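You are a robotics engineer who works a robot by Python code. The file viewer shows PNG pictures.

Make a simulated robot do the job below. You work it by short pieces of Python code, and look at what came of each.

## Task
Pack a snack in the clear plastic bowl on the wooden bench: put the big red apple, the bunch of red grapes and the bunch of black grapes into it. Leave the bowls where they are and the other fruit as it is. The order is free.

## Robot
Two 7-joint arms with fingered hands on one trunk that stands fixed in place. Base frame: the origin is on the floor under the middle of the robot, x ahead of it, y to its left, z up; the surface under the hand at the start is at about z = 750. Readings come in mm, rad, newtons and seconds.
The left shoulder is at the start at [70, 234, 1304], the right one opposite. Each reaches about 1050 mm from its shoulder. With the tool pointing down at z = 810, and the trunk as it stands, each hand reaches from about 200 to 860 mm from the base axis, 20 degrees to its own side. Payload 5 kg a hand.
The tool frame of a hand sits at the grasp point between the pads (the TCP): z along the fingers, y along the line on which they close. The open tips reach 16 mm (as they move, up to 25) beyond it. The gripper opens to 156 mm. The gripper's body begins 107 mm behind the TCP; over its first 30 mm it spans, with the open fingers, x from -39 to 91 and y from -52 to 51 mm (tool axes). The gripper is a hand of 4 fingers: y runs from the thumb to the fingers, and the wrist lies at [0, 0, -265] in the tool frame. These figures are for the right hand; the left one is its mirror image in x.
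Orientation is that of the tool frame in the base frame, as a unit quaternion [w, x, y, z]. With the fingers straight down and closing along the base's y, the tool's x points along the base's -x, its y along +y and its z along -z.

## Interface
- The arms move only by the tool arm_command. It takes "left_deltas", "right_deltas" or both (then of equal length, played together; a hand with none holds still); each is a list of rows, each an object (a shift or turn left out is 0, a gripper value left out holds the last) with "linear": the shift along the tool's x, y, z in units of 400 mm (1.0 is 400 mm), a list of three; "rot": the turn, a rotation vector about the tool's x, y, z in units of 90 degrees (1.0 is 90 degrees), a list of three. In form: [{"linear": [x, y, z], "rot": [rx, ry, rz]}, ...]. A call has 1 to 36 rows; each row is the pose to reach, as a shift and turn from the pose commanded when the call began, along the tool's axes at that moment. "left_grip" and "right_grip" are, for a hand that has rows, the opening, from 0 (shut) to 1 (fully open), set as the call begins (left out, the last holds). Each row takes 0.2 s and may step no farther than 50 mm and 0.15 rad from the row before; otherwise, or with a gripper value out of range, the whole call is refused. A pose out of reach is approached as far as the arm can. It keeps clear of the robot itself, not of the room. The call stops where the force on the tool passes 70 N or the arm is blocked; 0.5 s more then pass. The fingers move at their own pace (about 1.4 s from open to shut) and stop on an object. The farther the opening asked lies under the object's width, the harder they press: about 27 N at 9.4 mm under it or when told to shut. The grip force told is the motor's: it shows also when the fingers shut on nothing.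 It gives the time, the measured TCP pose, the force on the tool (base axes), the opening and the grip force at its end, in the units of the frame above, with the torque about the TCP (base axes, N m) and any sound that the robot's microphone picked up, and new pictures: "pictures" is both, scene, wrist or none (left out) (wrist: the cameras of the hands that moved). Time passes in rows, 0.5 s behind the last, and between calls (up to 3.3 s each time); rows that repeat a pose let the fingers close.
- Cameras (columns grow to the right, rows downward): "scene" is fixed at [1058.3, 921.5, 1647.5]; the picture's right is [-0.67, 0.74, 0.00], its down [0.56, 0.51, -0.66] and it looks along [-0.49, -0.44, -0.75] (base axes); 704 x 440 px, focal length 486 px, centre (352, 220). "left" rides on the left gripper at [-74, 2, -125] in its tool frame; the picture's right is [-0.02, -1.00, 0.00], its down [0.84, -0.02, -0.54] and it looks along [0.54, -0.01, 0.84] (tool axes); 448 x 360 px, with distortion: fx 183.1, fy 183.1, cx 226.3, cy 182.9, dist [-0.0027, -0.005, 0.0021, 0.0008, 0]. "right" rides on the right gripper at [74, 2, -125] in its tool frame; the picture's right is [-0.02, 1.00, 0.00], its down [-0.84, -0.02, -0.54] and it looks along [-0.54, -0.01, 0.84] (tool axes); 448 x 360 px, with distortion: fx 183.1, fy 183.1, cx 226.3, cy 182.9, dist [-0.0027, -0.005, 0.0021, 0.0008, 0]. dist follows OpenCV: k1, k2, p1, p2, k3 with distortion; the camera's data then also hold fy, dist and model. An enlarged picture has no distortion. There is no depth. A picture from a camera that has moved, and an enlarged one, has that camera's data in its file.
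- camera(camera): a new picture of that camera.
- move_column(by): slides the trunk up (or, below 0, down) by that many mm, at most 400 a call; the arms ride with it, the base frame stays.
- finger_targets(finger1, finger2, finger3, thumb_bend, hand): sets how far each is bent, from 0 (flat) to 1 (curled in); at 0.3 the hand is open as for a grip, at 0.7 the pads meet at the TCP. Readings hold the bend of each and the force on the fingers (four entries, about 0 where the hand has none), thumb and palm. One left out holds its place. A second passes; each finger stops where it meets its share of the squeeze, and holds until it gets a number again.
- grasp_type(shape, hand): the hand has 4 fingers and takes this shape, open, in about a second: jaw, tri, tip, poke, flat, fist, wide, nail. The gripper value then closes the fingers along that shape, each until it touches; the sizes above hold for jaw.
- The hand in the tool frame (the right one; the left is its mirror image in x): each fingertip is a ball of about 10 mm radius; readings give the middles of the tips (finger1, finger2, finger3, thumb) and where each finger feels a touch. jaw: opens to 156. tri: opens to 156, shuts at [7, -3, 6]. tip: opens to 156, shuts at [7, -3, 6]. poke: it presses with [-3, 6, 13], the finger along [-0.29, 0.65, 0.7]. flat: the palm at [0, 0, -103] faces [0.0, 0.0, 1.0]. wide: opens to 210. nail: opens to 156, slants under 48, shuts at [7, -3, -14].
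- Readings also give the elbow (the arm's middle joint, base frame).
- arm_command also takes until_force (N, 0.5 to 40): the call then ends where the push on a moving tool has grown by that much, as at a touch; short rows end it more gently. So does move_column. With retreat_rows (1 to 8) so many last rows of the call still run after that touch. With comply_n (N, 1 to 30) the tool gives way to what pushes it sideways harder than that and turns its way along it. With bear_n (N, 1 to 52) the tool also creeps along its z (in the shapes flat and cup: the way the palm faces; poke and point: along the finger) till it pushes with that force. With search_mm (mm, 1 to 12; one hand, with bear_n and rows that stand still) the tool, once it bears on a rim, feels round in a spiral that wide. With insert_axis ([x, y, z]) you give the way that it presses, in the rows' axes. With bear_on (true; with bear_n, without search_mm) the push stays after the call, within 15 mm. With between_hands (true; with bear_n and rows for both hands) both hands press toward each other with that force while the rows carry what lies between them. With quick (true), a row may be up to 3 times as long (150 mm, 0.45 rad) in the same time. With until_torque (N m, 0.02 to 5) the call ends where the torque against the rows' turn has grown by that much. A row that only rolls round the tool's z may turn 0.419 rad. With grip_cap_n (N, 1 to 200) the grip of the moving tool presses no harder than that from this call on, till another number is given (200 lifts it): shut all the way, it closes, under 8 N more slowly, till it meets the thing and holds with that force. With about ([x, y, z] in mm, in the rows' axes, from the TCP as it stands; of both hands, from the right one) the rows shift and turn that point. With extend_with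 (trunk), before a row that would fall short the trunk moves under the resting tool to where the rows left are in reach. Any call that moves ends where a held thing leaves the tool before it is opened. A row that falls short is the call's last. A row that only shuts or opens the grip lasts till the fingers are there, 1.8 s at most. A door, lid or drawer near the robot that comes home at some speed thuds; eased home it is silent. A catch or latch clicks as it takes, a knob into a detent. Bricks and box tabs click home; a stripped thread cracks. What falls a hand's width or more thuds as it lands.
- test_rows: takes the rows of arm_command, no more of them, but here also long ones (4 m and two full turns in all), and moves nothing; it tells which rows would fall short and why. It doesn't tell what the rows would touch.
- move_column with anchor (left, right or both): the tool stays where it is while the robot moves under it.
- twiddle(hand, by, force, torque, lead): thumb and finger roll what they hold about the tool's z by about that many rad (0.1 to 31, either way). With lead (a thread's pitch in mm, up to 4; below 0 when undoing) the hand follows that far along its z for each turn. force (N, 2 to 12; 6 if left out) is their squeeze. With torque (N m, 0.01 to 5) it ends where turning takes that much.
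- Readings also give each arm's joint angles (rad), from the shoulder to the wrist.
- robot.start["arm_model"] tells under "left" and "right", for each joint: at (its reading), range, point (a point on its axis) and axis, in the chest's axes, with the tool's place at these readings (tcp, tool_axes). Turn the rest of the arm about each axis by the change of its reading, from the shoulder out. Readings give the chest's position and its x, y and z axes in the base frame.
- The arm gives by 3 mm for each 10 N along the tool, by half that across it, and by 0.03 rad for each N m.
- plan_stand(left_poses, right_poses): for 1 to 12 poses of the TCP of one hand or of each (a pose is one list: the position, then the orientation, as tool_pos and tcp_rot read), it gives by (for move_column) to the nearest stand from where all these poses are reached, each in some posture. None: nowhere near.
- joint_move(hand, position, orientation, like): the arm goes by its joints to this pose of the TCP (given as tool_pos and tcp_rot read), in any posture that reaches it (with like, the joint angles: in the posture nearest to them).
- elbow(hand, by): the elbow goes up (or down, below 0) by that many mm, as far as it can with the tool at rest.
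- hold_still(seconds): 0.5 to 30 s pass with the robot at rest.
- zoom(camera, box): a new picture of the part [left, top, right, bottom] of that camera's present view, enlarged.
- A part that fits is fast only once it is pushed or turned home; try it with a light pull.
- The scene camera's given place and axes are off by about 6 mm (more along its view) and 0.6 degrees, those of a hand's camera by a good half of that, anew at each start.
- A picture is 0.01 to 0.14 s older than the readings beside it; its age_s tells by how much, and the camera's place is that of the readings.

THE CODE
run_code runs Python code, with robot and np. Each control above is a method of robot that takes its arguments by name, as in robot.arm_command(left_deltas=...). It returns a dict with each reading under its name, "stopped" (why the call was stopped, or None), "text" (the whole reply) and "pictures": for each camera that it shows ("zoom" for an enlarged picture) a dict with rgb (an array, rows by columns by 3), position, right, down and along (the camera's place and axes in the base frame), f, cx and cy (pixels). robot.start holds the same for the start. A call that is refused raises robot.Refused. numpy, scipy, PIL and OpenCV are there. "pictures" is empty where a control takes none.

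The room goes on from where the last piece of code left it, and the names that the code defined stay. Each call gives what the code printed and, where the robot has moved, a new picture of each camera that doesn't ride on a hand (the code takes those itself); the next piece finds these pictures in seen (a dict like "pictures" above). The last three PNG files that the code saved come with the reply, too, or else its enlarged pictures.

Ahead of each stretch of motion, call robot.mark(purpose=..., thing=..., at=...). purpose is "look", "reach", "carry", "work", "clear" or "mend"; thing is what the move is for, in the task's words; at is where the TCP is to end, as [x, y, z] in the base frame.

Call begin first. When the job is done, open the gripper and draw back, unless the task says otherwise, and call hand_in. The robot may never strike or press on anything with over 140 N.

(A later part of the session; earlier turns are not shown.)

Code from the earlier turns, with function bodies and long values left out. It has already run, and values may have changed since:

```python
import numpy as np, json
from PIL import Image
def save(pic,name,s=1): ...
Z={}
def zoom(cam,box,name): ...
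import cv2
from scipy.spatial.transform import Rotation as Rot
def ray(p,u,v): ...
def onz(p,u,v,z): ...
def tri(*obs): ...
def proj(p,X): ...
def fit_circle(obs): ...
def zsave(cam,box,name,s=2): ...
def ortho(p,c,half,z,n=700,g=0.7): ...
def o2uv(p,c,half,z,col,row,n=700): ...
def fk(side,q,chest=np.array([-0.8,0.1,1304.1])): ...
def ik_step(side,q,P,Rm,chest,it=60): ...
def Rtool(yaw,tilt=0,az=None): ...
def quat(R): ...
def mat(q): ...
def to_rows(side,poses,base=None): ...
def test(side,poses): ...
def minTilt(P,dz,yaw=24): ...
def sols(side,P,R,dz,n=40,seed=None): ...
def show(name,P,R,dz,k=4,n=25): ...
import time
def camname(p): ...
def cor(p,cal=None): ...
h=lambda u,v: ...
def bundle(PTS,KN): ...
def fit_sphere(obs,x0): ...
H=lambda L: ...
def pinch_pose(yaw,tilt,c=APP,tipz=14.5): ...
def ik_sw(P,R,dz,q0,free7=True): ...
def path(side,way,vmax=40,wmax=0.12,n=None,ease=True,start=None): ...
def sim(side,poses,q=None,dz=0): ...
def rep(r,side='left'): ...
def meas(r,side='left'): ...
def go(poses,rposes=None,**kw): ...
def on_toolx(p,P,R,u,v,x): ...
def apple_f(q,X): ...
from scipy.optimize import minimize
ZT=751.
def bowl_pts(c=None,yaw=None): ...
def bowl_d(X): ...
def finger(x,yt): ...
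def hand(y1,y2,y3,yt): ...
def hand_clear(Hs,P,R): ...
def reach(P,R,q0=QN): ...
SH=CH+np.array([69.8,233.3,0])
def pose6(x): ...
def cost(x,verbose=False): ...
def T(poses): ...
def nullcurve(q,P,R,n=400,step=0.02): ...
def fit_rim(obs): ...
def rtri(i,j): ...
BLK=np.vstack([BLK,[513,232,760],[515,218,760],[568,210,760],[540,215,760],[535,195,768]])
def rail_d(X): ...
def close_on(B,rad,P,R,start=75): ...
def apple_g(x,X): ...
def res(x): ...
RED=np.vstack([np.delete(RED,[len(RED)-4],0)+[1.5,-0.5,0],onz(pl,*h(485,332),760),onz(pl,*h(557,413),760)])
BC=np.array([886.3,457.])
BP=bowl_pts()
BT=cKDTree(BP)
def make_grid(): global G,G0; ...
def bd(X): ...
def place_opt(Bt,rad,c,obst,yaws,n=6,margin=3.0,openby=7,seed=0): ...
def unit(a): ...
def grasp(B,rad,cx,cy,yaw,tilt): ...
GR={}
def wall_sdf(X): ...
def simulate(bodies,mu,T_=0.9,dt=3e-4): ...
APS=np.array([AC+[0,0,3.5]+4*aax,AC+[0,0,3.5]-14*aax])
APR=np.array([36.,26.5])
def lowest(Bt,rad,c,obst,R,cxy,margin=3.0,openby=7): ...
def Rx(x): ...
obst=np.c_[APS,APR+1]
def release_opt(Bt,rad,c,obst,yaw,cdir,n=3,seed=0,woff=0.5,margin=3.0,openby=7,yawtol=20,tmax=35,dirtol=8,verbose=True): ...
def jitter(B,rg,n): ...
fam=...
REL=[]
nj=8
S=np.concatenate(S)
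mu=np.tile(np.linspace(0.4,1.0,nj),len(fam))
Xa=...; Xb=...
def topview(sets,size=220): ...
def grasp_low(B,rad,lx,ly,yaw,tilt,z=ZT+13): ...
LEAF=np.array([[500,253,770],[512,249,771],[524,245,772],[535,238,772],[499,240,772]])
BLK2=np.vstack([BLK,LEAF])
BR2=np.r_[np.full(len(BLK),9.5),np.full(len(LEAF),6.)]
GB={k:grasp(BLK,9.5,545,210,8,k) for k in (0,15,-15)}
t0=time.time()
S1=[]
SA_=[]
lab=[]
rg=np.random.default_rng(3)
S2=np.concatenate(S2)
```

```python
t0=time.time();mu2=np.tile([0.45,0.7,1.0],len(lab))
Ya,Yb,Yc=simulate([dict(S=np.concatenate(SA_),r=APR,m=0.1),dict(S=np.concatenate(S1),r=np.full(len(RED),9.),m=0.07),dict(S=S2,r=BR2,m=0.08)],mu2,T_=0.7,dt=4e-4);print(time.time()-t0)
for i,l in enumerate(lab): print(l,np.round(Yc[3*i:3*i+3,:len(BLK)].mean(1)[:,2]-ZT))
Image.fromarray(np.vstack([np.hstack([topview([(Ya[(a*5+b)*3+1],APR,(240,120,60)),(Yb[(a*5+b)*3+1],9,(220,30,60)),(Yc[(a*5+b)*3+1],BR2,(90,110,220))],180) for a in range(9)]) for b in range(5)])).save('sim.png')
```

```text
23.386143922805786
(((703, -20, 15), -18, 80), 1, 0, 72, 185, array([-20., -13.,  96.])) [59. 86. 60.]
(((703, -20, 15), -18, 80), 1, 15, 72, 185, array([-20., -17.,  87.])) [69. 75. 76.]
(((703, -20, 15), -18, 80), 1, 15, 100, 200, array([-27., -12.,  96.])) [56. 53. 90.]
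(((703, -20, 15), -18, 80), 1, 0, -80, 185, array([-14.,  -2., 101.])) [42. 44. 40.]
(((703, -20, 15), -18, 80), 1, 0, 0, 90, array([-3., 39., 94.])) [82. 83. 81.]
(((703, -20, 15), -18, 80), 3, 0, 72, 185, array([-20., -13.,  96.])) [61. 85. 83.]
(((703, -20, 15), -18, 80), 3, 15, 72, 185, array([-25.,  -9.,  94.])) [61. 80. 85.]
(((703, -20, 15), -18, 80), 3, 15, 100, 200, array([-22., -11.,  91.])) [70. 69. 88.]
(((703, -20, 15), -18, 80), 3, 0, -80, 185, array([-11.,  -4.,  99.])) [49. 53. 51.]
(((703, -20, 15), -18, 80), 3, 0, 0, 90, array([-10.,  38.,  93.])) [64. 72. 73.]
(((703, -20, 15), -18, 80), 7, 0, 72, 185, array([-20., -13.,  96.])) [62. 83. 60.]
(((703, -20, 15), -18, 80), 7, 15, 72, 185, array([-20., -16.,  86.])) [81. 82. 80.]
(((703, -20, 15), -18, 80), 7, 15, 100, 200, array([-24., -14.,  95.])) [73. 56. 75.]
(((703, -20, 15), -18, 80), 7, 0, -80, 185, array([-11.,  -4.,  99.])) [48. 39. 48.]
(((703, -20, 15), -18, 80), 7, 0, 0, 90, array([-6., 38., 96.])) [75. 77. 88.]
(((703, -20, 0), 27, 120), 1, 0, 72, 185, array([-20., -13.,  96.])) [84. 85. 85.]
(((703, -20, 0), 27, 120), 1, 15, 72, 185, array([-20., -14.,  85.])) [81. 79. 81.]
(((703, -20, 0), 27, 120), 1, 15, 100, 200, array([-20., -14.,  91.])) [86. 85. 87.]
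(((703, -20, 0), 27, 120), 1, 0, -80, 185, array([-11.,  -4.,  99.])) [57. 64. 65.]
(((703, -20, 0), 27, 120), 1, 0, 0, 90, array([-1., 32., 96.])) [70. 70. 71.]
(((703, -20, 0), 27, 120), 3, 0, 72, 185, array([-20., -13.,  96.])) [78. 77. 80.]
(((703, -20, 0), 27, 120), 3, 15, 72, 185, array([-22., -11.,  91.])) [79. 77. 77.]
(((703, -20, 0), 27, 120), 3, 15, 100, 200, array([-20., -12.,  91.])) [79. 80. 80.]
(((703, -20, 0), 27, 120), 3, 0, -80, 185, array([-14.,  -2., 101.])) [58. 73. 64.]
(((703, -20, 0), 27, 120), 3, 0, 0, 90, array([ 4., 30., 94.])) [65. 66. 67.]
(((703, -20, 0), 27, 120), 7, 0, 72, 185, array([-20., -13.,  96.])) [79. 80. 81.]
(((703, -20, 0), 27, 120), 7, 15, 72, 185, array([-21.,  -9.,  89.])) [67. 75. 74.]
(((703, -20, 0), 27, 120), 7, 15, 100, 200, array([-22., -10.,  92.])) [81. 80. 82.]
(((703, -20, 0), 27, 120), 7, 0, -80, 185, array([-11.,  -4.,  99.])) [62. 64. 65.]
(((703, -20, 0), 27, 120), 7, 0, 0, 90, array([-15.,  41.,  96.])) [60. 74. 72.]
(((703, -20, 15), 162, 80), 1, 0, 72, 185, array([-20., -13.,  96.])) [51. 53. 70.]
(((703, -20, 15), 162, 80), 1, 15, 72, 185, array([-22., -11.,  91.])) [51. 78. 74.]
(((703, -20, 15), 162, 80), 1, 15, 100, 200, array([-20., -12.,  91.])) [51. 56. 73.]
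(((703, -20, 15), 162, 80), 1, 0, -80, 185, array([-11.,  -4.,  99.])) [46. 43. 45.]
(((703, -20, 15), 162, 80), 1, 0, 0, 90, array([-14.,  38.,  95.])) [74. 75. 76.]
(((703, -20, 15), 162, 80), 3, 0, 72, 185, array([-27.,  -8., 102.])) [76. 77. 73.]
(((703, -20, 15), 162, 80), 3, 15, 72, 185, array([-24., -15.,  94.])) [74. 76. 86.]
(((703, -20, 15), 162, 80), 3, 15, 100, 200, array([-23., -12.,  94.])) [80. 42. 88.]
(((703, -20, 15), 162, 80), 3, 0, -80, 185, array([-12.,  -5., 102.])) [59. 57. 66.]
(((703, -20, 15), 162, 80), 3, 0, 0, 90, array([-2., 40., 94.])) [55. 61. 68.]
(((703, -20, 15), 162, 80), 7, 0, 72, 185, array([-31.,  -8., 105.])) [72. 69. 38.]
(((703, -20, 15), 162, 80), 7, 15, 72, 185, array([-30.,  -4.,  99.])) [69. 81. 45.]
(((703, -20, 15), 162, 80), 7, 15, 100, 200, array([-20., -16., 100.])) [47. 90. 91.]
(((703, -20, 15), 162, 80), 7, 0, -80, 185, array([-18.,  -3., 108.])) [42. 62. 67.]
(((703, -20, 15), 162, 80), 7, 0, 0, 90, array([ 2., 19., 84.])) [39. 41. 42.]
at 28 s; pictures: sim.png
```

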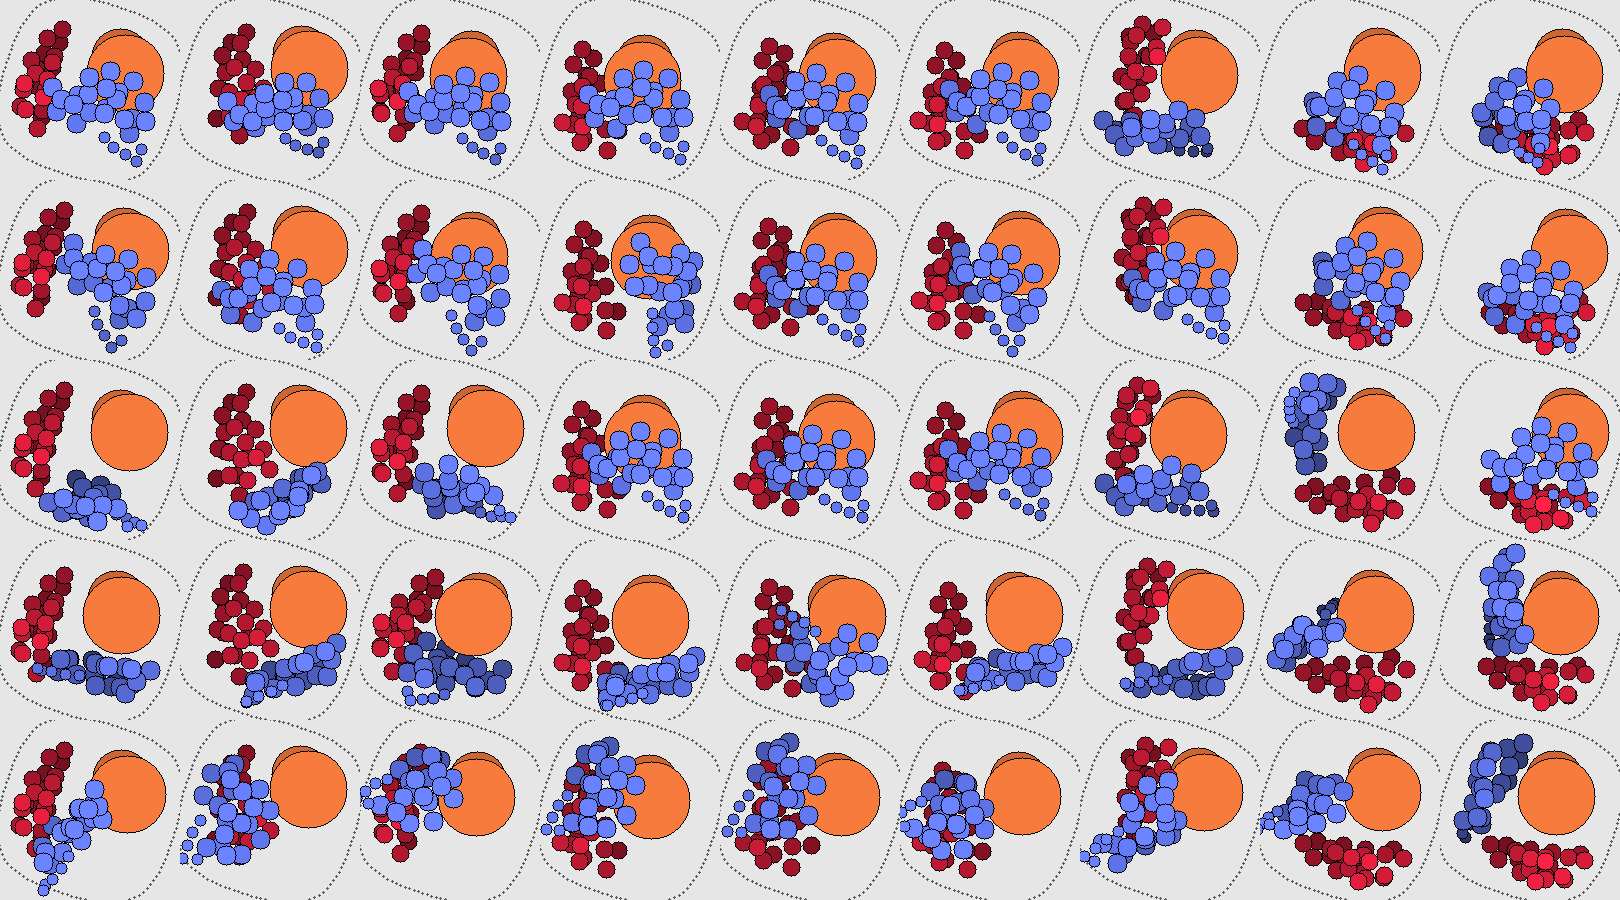

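```python
Pr1,Rr1,c,rc=GR[(703,-20,15)];print(Pr1,c,rc)
Pr1=Pr1+[0,0,0.5]
ps=path('left',[(Pr1+[-4,1.5,32],Rtool(-20,12)),(Pr1,Rr1)],vmax=14,wmax=0.06)
Hs=hand(52,52,52,52)
for P,R in ps:
    X=P+Hs[:,:3]@R.T;print(np.round(P),'rail',round((rail_d(X)-Hs[:,3]).min(),1),'berries',round((np.linalg.norm(X[:,None]-RED[None],axis=2)-9-Hs[:,3:4]).min(),1),'bench',round((X[:,2]-Hs[:,3]).min()-ZT,1))
t1=T(ps);print(t1);assert 'every' in t1
robot.mark(purpose='reach',thing='bunch of red grapes',at=Pr1.tolist())
r=go(ps,pictures='wrist')
L8=r['pictures']['left'];L8['cam']='left';save(L8,'left.png',2)
p=zsave('scene',[175,190,285,265],'s_r')
```

```text
[702.66 219.06 775.97] [39.5 38.  39.5 35. ] 12.8
[700. 221. 844.] rail 59.9 berries 44.5 bench 75.3
[699. 221. 836.] rail 54.2 berries 38.7 bench 66.5
[699. 221. 826.] rail 46.4 berries 31.1 bench 55.3
[699. 221. 816.] rail 38.0 berries 23.1 bench 43.7
[699. 220. 804.] rail 29.2 berries 15.3 bench 31.8
[700. 220. 792.] rail 19.9 berries 9.4 bench 19.0
[702. 219. 781.] rail 13.1 berries 7.3 bench 8.0
[703. 219. 776.] rail 11.0 berries 5.1 bench 3.0
every row is in reach
stopped: None
  tool_pos [702.7, 218.0, 776.2]
  tcp_rot [0.127, 0.173, 0.976, -0.025]
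  contact_force [0.5, 0.2, 0.1]
  wrist_torque [0.04, -0.01, 0.02]
  width 83.9
  grip_force 0.1
  bend [0.49, 0.48, 0.49, 0.49]
  finger forces [0.1, 0.0, 0.0, 0.1, 0.0, 0.1]
  fingertips [[-22.7, 51.2, 6.0], [21.4, 51.7, 7.7], [21.4, -51.7, 5.8], [-21.9, -52.3, 6.1]]
  joint angles [0.897, 0.81, -0.806, 1.517, -2.068, 1.504, -1.44]
  elbow [287.2, 468.3, 967.2]
  chest [0.4, -0.4, 1112.6] ["left joints allow a turn about the tool's z of: [1.571, -4.887]", 'trunk travel left (down, up): [-500.0, 440.0]']
at 30 s; pictures: scene, left.png, s_r.png
```

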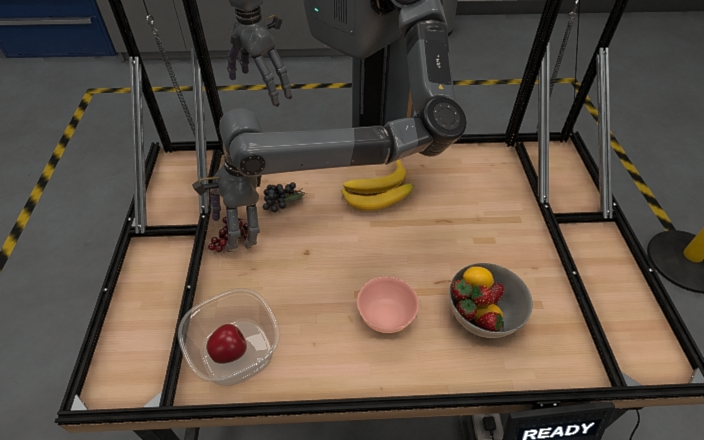

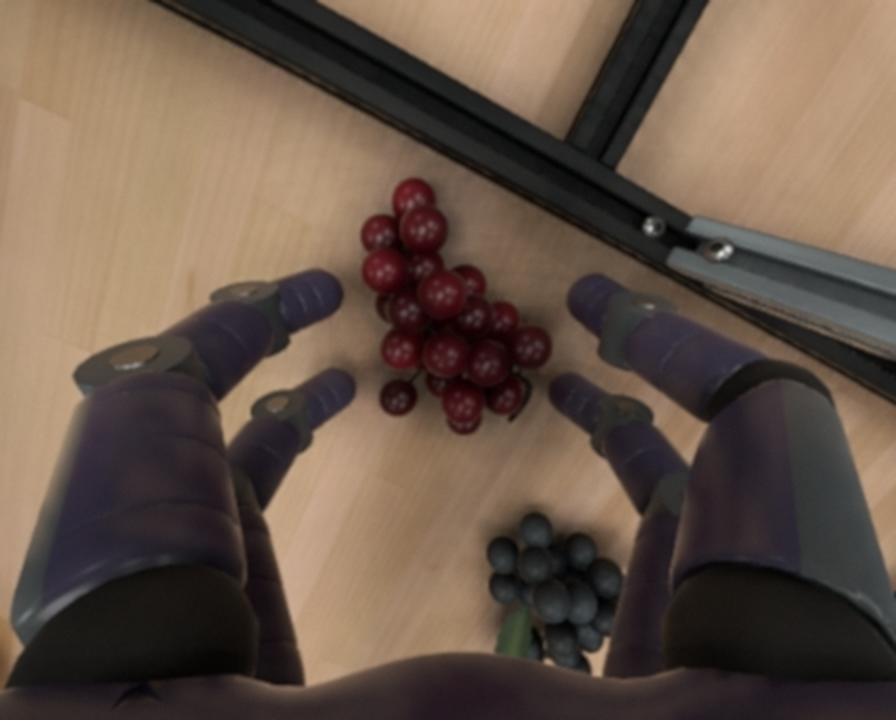

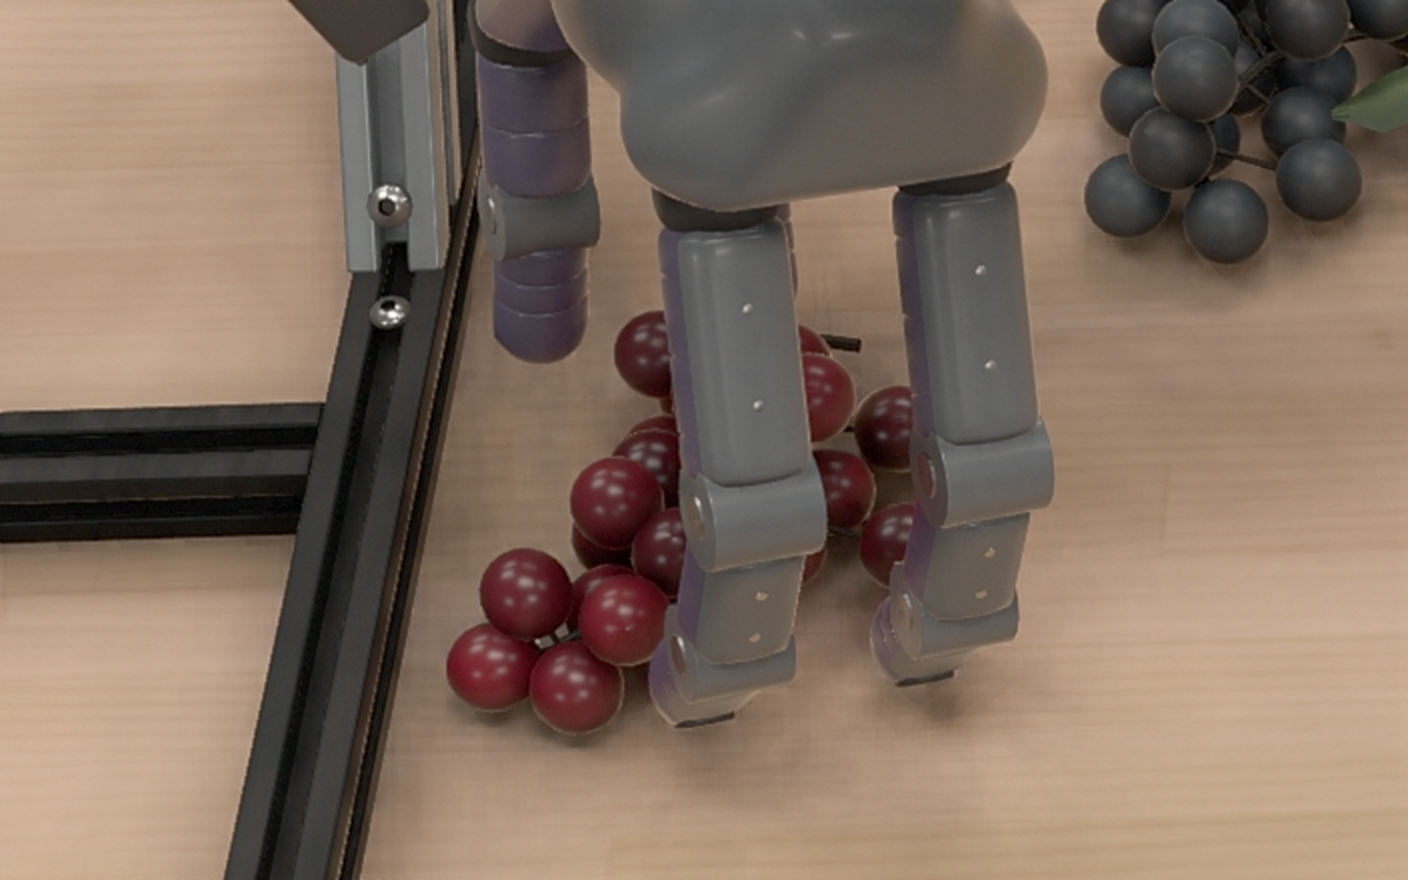

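```python
robot.mark(purpose='reach',thing='bunch of red grapes',at=Pr1.tolist())
r=go([(Pr1,Rr1)],left_grip=0.0,grip_cap_n=12,pictures='wrist');print(r.get('left_touch'))
L8=r['pictures']['left'];L8['cam']='left';save(L8,'left.png',2)
```

```text
stopped: None
  tool_pos [702.6, 217.9, 776.5]
  tcp_rot [0.127, 0.173, 0.976, -0.025]
  contact_force [0.5, 0.0, -0.3]
  wrist_torque [0.01, 0.02, -0.02]
  width 46.7
  grip_force 0.1
  bend [0.54, 0.53, 0.53, 0.63]
  finger forces [0.2, 0.5, 0.3, 0.0, 0.5, 0.1]
  fingertips [[-21.7, 41.0, 8.2], [21.6, 41.6, 7.3], [21.1, -43.2, 6.0], [-21.8, -24.5, 6.0]]
  joint angles [0.897, 0.81, -0.806, 1.517, -2.068, 1.506, -1.438]
  elbow [287.2, 468.3, 967.2]
  chest [0.4, -0.4, 1112.6] ["left joints allow a turn about the tool's z of: [1.571, -4.887]", 'trunk travel left (down, up): [-500.0, 440.0]']
[None, [25.0, 34.0, 8.6], None, [-13.2, -28.8, -0.8]]
at 31 s; pictures: scene, left.png
```

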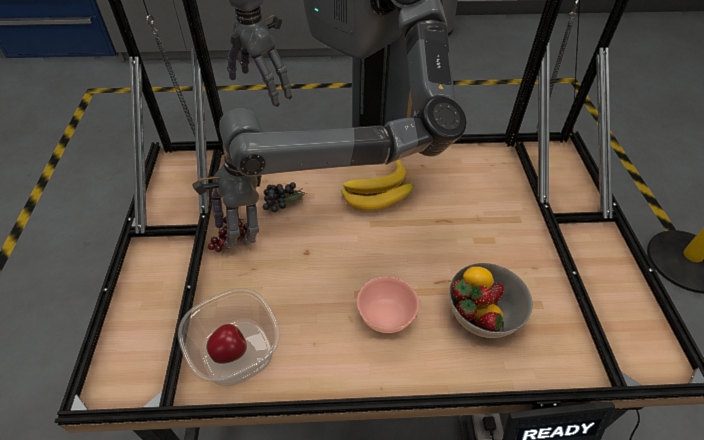

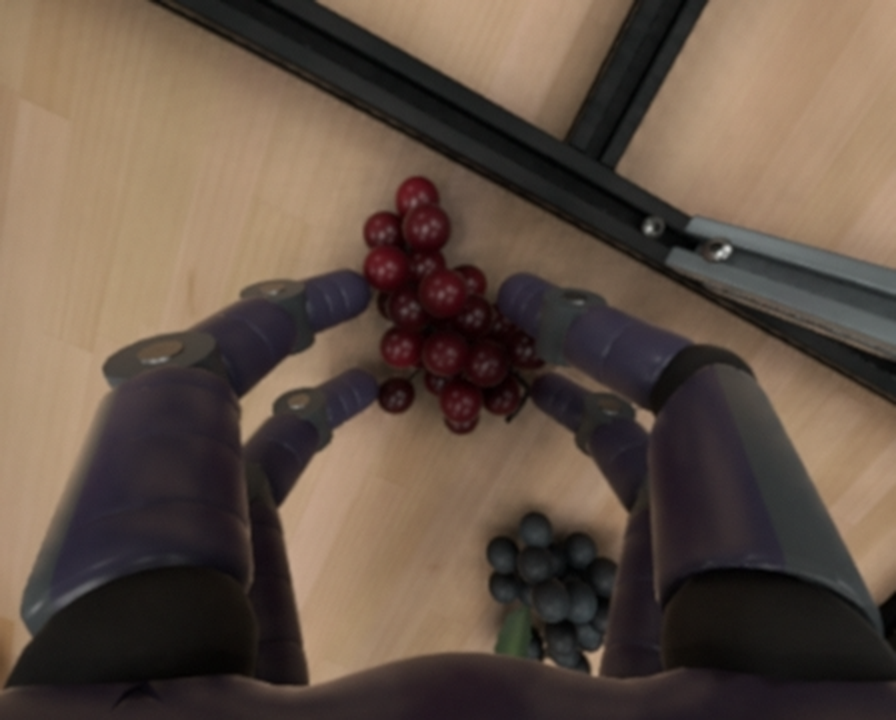

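```python
r0=robot.camera(camera='left');print(r0['text']);L8=r0['pictures']['left'];L8['cam']='left';save(L8,'left.png',2)
```

```text
taken
at 31 s; pictures: left.png
```

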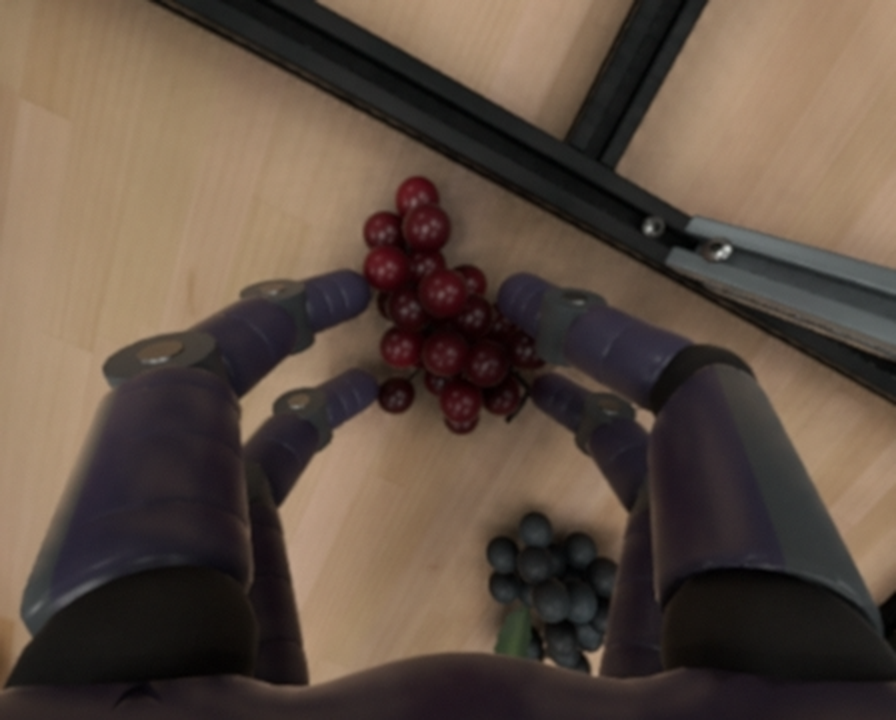

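```python
r=robot.hold_still(seconds=0.6);rep(r);print(r.get('left_touch'))
L8=robot.camera(camera='left')['pictures']['left'];L8['cam']='left';save(L8,'left.png',2)
```

```text
stopped: None
  tool_pos [702.6, 217.9, 776.5]
  tcp_rot [0.127, 0.173, 0.976, -0.025]
  contact_force [0.5, 0.2, -0.7]
  wrist_torque [-0.01, -0.04, 0.01]
  width 40.8
  grip_force 12.0
  bend [0.55, 0.54, 0.54, 0.65]
  finger forces [3.6, 4.0, 4.2, 0.0, 3.7, 0.0]
  fingertips [[-22.2, 39.0, 5.7], [21.8, 40.8, 5.5], [21.3, -42.1, 6.5], [-21.6, -19.6, 6.0]]
  joint angles [0.897, 0.81, -0.806, 1.518, -2.068, 1.504, -1.44]
  elbow [287.2, 468.3, 967.2]
  chest [0.4, -0.4, 1112.6] ['trunk travel left (down, up): [-500.0, 440.0]']
[[-25.2, 33.1, 10.1], [24.6, 33.9, 9.0], [21.4, -33.7, 5.7], [-17.6, -13.6, 7.6]]
at 32 s; pictures: scene, left.png
```

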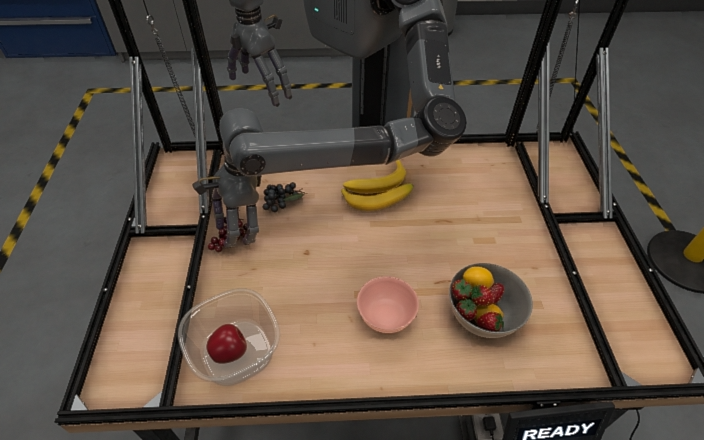

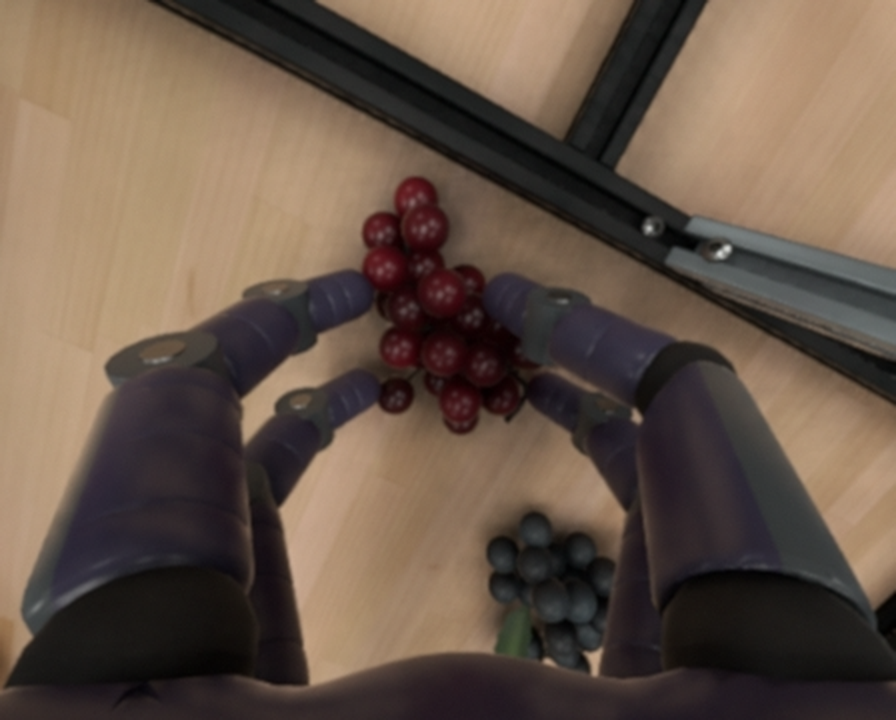

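```python
Pm,Rm=meas(r);BtR=(RED-Pm)@Rm;cR=np.array([39,41,42,20.])
S=[];REL=[];nj=8;rg=np.random.default_rng(2);labs=[]
for push in (0,12,24):
    ap=APS+push*unit(-110);ob=np.c_[ap,APR+0.5]
    for woff,cd in ((0.0,85),(0.25,85),(0.25,70),(0.5,85)):
        print(push,woff,cd,end='');Pp,Rp=release_opt(BtR,9,np.array([39,41,42,36.]),ob,-15,cd,n=3,woff=woff,openby=9,dirtol=10,yawtol=15,tmax=38)
        REL.append((Pp,Rp));S.append(jitter(Pp+BtR@Rp.T,rg,nj));labs.append((push,woff,cd,np.tile(ap,(nj,1,1))))
S=np.concatenate(S);mu=np.tile(np.linspace(0.4,1.0,nj),len(labs))
Xa,Xb=simulate([dict(S=np.concatenate([l[3] for l in labs]),r=APR,m=0.1),dict(S=S,r=np.full(len(RED),9.),m=0.07)],mu,T_=0.8,dt=4e-4)
for i,f in enumerate(labs): print(f[:3],np.round(Xb[i*nj:(i+1)*nj].mean(1)[:,2]-ZT))
Image.fromarray(np.vstack([np.hstack([topview([(labs[i][3][0],APR,(240,120,60)),(S[i*nj],9,(220,30,60))],160) for i in range(len(labs))])]+[np.hstack([topview([(Xa[i*nj+j],APR,(240,120,60)),(Xb[i*nj+j],9,(220,30,60))],160) for i in range(len(labs))]) for j in (1,4,7)])).save('sim.png')
```

```text
0 0.0 85   [869.8 492.3 846.3 -28.3   8.9 -17.1] tilt 19 com [-7. 36. 86.] low 61 clr [3.  2.9 1.  0.3] wd 755
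0 0.25 85   [870.9 494.8 846.6 -29.    8.5 -17.7] tilt 20 com [-5. 38. 87.] low 61 clr [3.  1.  1.  1.4] wd 755
0 0.25 70   [879.9 496.7 848.7 -27.8   6.3 -20.6] tilt 22 com [ 4. 40. 89.] low 63 clr [3.  0.6 1.  1.2] wd 755
0 0.5 85   [870.  494.9 846.6 -28.    8.7 -17.7] tilt 20 com [-6. 39. 87.] low 61 clr [3.  0.8 1.  1.7] wd 754
12 0.0 85   [869.2 483.4 845.9 -28.9   6.2 -17.7] tilt 19 com [-7. 27. 86.] low 61 clr [3.  7.5 1.4 0. ] wd 753
12 0.25 85   [869.7 495.3 847.6 -28.5   7.4 -18.1] tilt 20 com [-7. 39. 88.] low 62 clr [3.  0.7 1.  8.2] wd 754
12 0.25 70   [879.6 495.5 849.4 -24.9   6.4 -20.4] tilt 21 com [ 4. 39. 90.] low 64 clr [3.  2.3 1.  7. ] wd 755
12 0.5 85   [876.5 491.4 848.7  -6.2  12.  -17.8] tilt 21 com [-0. 38. 89.] low 64 clr [3.  1.8 1.  0. ] wd 755
24 0.0 85   [875.9 489.7 847.1  -6.2  12.9 -17.6] tilt 22 com [-1. 37. 88.] low 62 clr [3.  2.4 1.  3.6] wd 754
24 0.25 85   [870.1 494.5 847.3 -28.5   7.7 -17.7] tilt 19 com [-6. 38. 87.] low 62 clr [ 3.   1.3  1.  14.8] wd 755
24 0.25 70   [885.5 494.9 847.2 -14.8  12.7 -20.1] tilt 24 com [ 9. 41. 88.] low 61 clr [3.  0.5 1.  7.2] wd 754
24 0.5 85   [869.9 495.1 847.4 -28.5   7.7 -18.2] tilt 20 com [-6. 39. 87.] low 62 clr [ 3.   0.8  1.3 15.4] wd 753
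(0, 0.0, 85) [20. 34. 36. 36. 34. 70. 35. 38.]
(0, 0.25, 85) [33. 33. 34. 53. 35. 35. 44. 36.]
(0, 0.25, 70) [36. 34. 36. 34. 37. 37. 35. 35.]
(0, 0.5, 85) [32. 31. 31. 51. 75. 35. 75. 52.]
(12, 0.0, 85) [22. 21. 25. 35. 36. 37. 35. 38.]
(12, 0.25, 85) [30. 31. 32. 32. 32. 32. 33. 37.]
(12, 0.25, 70) [31. 26. 30. 31. 32. 33. 31. 32.]
(12, 0.5, 85) [23. 20. 28. 22. 53. 35. 44. 35.]
(24, 0.0, 85) [32. 27. 29. 28. 38. 38. 39. 38.]
(24, 0.25, 85) [28. 28. 33. 33. 32. 33. 31. 32.]
(24, 0.25, 70) [31. 29. 36. 33. 52. 36. 30. 42.]
(24, 0.5, 85) [32. 33. 33. 30. 32. 33. 31. 32.]
at 32 s; pictures: sim.png
```

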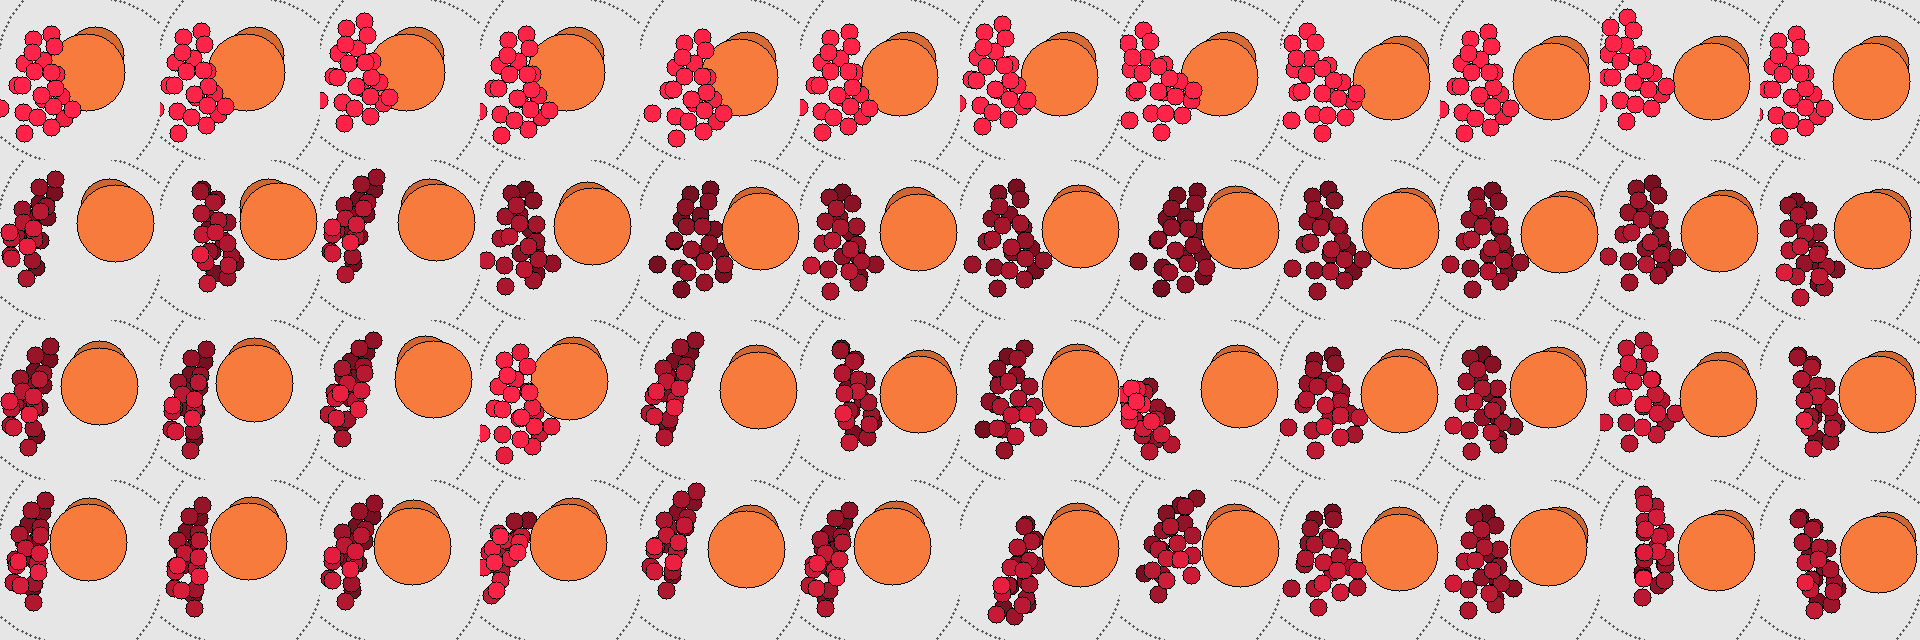

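```python
Rq=mat([0.192,0.185,0.963,0.051]);X=np.array([891.3,466.2,795.1])+np.array([[-21.7,72.5,-12.4],[28.0,-69.5,-53.0],[-21.0,-77.6,-49.2]])@Rq.T
print(np.round(X-np.r_[BC,ZT]),bowl_d(X))
Hcl=hand(39,41,42,20);Hop=hand(48,48,48,48)
cands=[]
for x in [(880,494,849,-28,6,-20.6),(880,491,849,-28,6,-20.6),(884,492,849.5,-24,6,-21.5),(884,488,850,-24,5,-21.5),(879,493,848,-33,4,-20.5),(886,492,850,-30,3,-22.5)]:
    P=np.array(x[:3],float);R=Rx(x[3:]);B=P+BtR@R.T;ob=np.c_[APS,APR]
    f=lambda Hs:(round(hand_clear(Hs,P,R),1),round((np.linalg.norm((P+Hs[:,:3]@R.T)[:,None]-ob[None,:,:3],axis=2)-Hs[:,3:4]-ob[:,3]).min(),1))
    print(x,np.round(B.mean(0)-np.r_[BC,ZT]),f(Hcl),f(Hop),'berry-wall',round(bowl_d(B).min()-9,1),'berry-apple',round((np.linalg.norm(B[:,None]-ob[None,:,:3],axis=2)-9-ob[:,3]).min(),1),round(np.linalg.norm(P-265*R[:,2]-SH)))
    cands.append(B)
nj=16;S=np.concatenate([jitter(B,rg,nj) for B in cands]);mu=np.tile(np.linspace(0.4,1.0,nj),len(cands))
Xa,Xb=simulate([dict(S=np.tile(APS,(len(S),1,1)),r=APR,m=0.1),dict(S=S,r=np.full(len(RED),9.),m=0.07)],mu,T_=0.8,dt=4e-4)
for i in range(len(cands)): print(np.round(Xb[i*nj:(i+1)*nj].mean(1)[:,2]-ZT).astype(int))
```

```text
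[[ 43.  68.  75.]
 [-63. -46.  71.]
 [-22. -72.  84.]] [-0.8   6.01  4.24]
(880, 494, 849, -28, 6, -20.6) [ 4. 37. 90.] (np.float64(3.2), np.float64(9.4)) (np.float64(4.9), np.float64(2.4)) berry-wall 3.0 berry-apple 0.5 755
(880, 491, 849, -28, 6, -20.6) [ 4. 34. 90.] (np.float64(3.4), np.float64(8.7)) (np.float64(4.9), np.float64(3.0)) berry-wall 5.8 berry-apple -0.9 754
(884, 492, 849.5, -24, 6, -21.5) [ 8. 36. 90.] (np.float64(2.6), np.float64(10.1)) (np.float64(4.2), np.float64(3.2)) berry-wall 5.6 berry-apple -0.7 754
(884, 488, 850, -24, 5, -21.5) [ 8. 32. 91.] (np.float64(3.4), np.float64(9.9)) (np.float64(3.8), np.float64(5.6)) berry-wall 9.6 berry-apple -1.5 754
(879, 493, 848, -33, 4, -20.5) [ 3. 35. 88.] (np.float64(2.0), np.float64(8.1)) (np.float64(3.7), np.float64(3.6)) berry-wall 2.8 berry-apple -0.3 757
(886, 492, 850, -30, 3, -22.5) [10. 34. 91.] (np.float64(2.5), np.float64(11.2)) (np.float64(4.1), np.float64(4.8)) berry-wall 4.1 berry-apple -0.0 756
[35 34 36 34 34 35 35 34 36 35 34 35 34 35 34 34]
[20 20 20 20 36 36 34 33 34 35 35 39 38 36 38 39]
[37 28 20 36 36 37 34 35 37 45 34 47 39 42 44 39]
[37 36 33 33 31 35 34 40 33 37 37 37 34 41 44 40]
[35 20 34 35 34 35 33 34 35 34 34 34 34 41 34 34]
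[34 37 34 32 33 34 34 33 33 45 39 40 35 34 49 44]
at 32 s; pictures: none, as the robot has not moved
```

```python
Pq=np.array([880,492.5,849.]);Rq=Rx((-28,6,-20.6))
ps=path('left',[(Pr1+[0,3,35],Rr1),((760,320,885),Rx((-23,0,-17))),((845,455,898),Rx((-27,5,-20))),(Pq+[-3,-1,22],Rq)],vmax=32)
for P,R in ps:
    B=P+BtR@R.T;X=P+Hcl[:,:3]@R.T;print(np.round(P),'bowl',round(BT.query(B)[0].min()-9),round((BT.query(X)[0]-Hcl[:,3]).min()),'rail',round(rail_d(B).min()-9))
t1=T(ps+[(Pq,Rq)]);print(t1);assert 'every' in t1
robot.mark(purpose='carry',thing='bunch of red grapes',at=Pq.tolist())
r=go(ps,pictures='wrist');print(r.get('left_touch'))
L9=r['pictures']['left'];L9['cam']='left';save(L9,'left.png',2)
p=zsave('scene',[150,270,310,400],'s_put')
```

```text
[703. 219. 788.] bowl 173 135 rail 11
[703. 222. 811.] bowl 165 137 rail 21
[707. 232. 832.] bowl 152 130 rail 41
[718. 251. 852.] bowl 129 114 rail 61
[733. 276. 868.] bowl 101 96 rail 80
[749. 303. 880.] bowl 75 76 rail 94
[764. 326. 886.] bowl 55 60 rail 103
[778. 351. 890.] bowl 41 47 rail 110
[793. 376. 893.] bowl 37 44 rail 117
[809. 402. 896.] bowl 35 47 rail 123
[825. 427. 897.] bowl 30 35 rail 128
[841. 449. 898.] bowl 36 32 rail 131
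[857. 470. 892.] bowl 32 32 rail 129
[871. 485. 878.] bowl 23 28 rail 119
[877. 492. 871.] bowl 20 25 rail 114
every row is in reach
stopped: stopped in row 4 (left hand): the held thing left the tool; the commanded pose is now the measured one
  tool_pos [703.1, 223.6, 807.2]
  tcp_rot [0.128, 0.173, 0.976, -0.024]
  contact_force [0.1, 1.0, -0.6]
  wrist_torque [-0.04, 0.01, 0.02]
  width 13.6
  grip_force 12.4
  bend [0.69, 0.7, 0.69, 0.74]
  finger forces [0.0, 0.0, 0.0, 0.0, 0.1, 0.0]
  fingertips [[-21.2, 15.1, 2.3], [22.2, 13.8, 0.9], [22.1, -14.2, 1.0], [-22.0, -1.1, 1.6]]
  joint angles [0.937, 0.82, -0.798, 1.529, -2.046, 1.55, -1.436]
  elbow [291.4, 471.6, 980.5]
  chest [0.8, -0.4, 1112.6] ["left joints allow a turn about the tool's z of: [1.571, -4.887]", 'trunk travel left (down, up): [-498.0, 442.0]', 'stopped in row 4 (left hand): the held thing left the tool; the commanded pose is now the measured one']
None
at 34 s; pictures: scene, left.png, s_put.png
```

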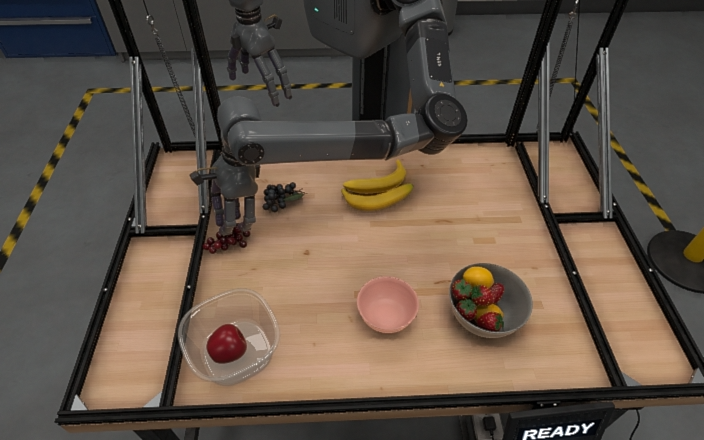

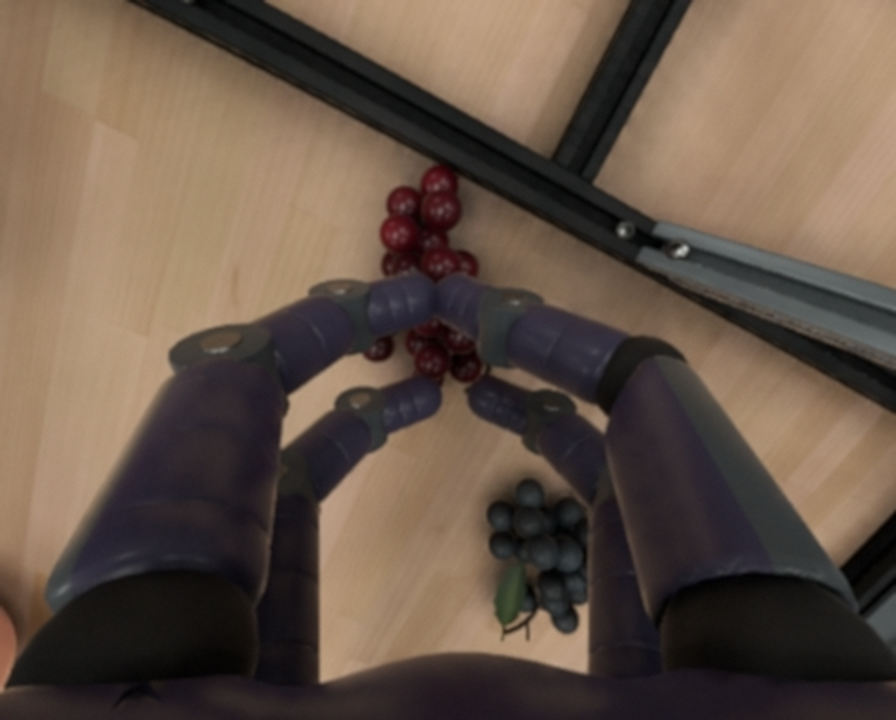

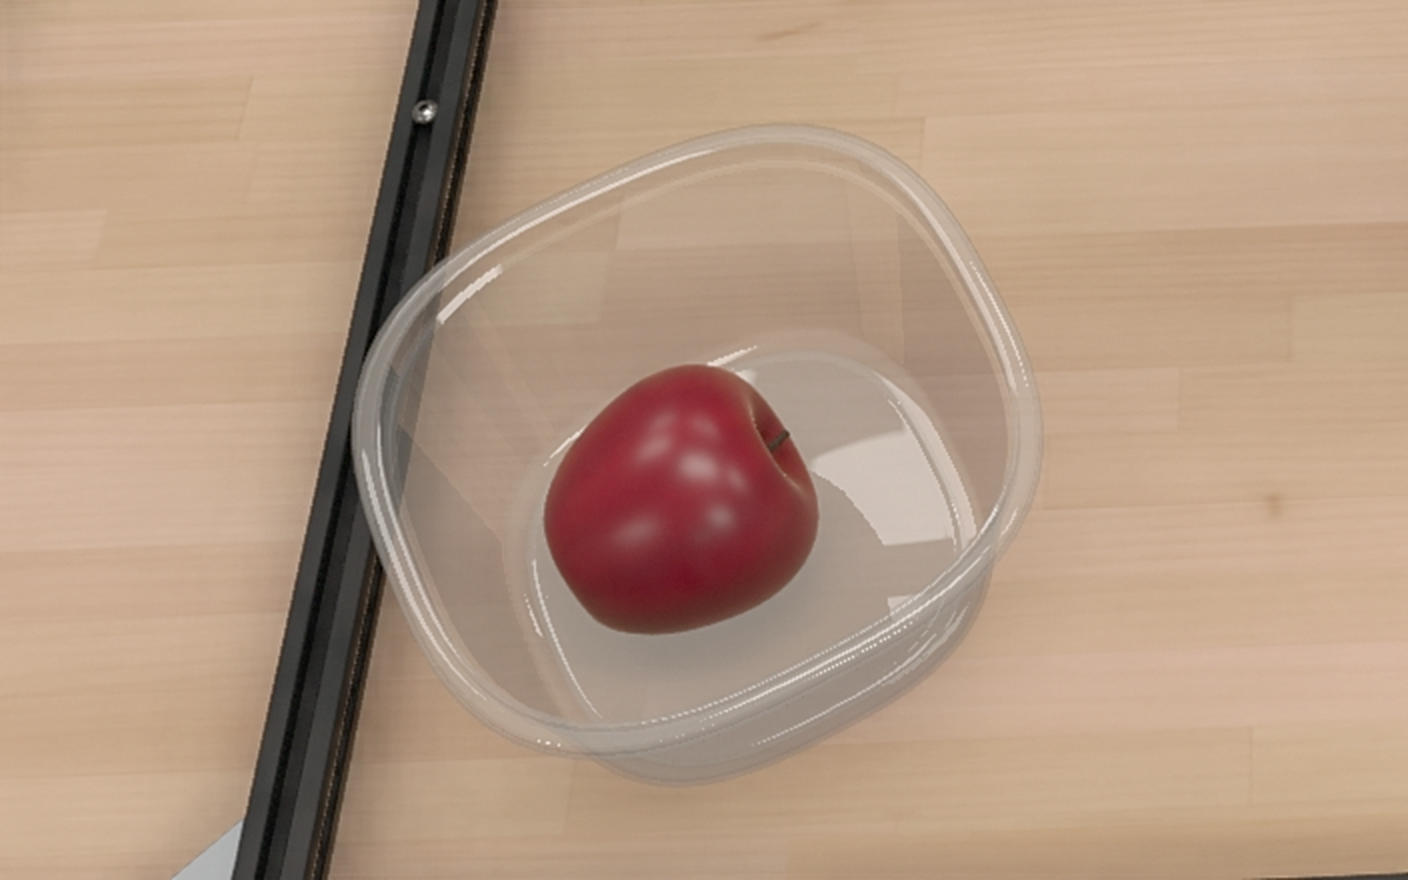

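```python
p=zsave('scene',[175,200,275,265],'s_r2')
p=zsave('left',[160,70,290,200],'l_r2');p['cam']='left'
pc=cor(p)
for i,X in enumerate(RED): print(i,np.round(X,1),np.round(proj(cor(Z['s_r2']),X)*2),np.round(proj(pc,X)*2))
```

```text
0 [686.7 249.2 758.7] [996. 498.] [346. 640.]
1 [667.4 223.5 758.8] [988. 360.] [500. 685.]
2 [683.3 219.6 778.6] [884. 326.] [499. 641.]
3 [696.  188.3 779. ] [713. 273.] [650. 517.]
4 [695.6 205.9 779.2] [778. 322.] [552. 553.]
5 [704.2 219.5 779. ] [788. 391.] [461. 532.]
6 [710.4 236.4 771.9] [828. 489.] [358. 521.]
7 [724.1 227.8 773.3] [731. 503.] [376. 433.]
8 [726.5 213.  778.9] [660. 445.] [453. 393.]
9 [741.  232.  770.6] [670. 583.] [319. 344.]
10 [749.8 211.7 770.1] [555. 551.] [414. 249.]
11 [761.2 213.  758.8] [519. 635.] [387. 188.]
12 [753.8 229.5 759.5] [613. 659.] [312. 264.]
13 [677.  203.2 773.2] [859. 278.] [594. 634.]
14 [712.6 205.  772.5] [703. 399.] [524. 451.]
15 [687.5 188.5 759. ] [773. 321.] [641. 537.]
16 [730.5 234.5 760. ] [740. 594.] [334. 402.]
17 [686.5 227.5 759. ] [917. 432.] [450. 606.]
18 [701.5 211.5 760. ] [791. 429.] [504. 509.]
19 [736.5 217.5 760. ] [651. 562.] [411. 338.]
20 [709.5 237.5 760. ] [848. 533.] [360. 514.]
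21 [725.9 202.9 760. ] [648. 482.] [507. 368.]
22 [707.  194.3 760. ] [705. 396.] [583. 451.]
at 34 s; pictures: s_r2.png, l_r2.png
```

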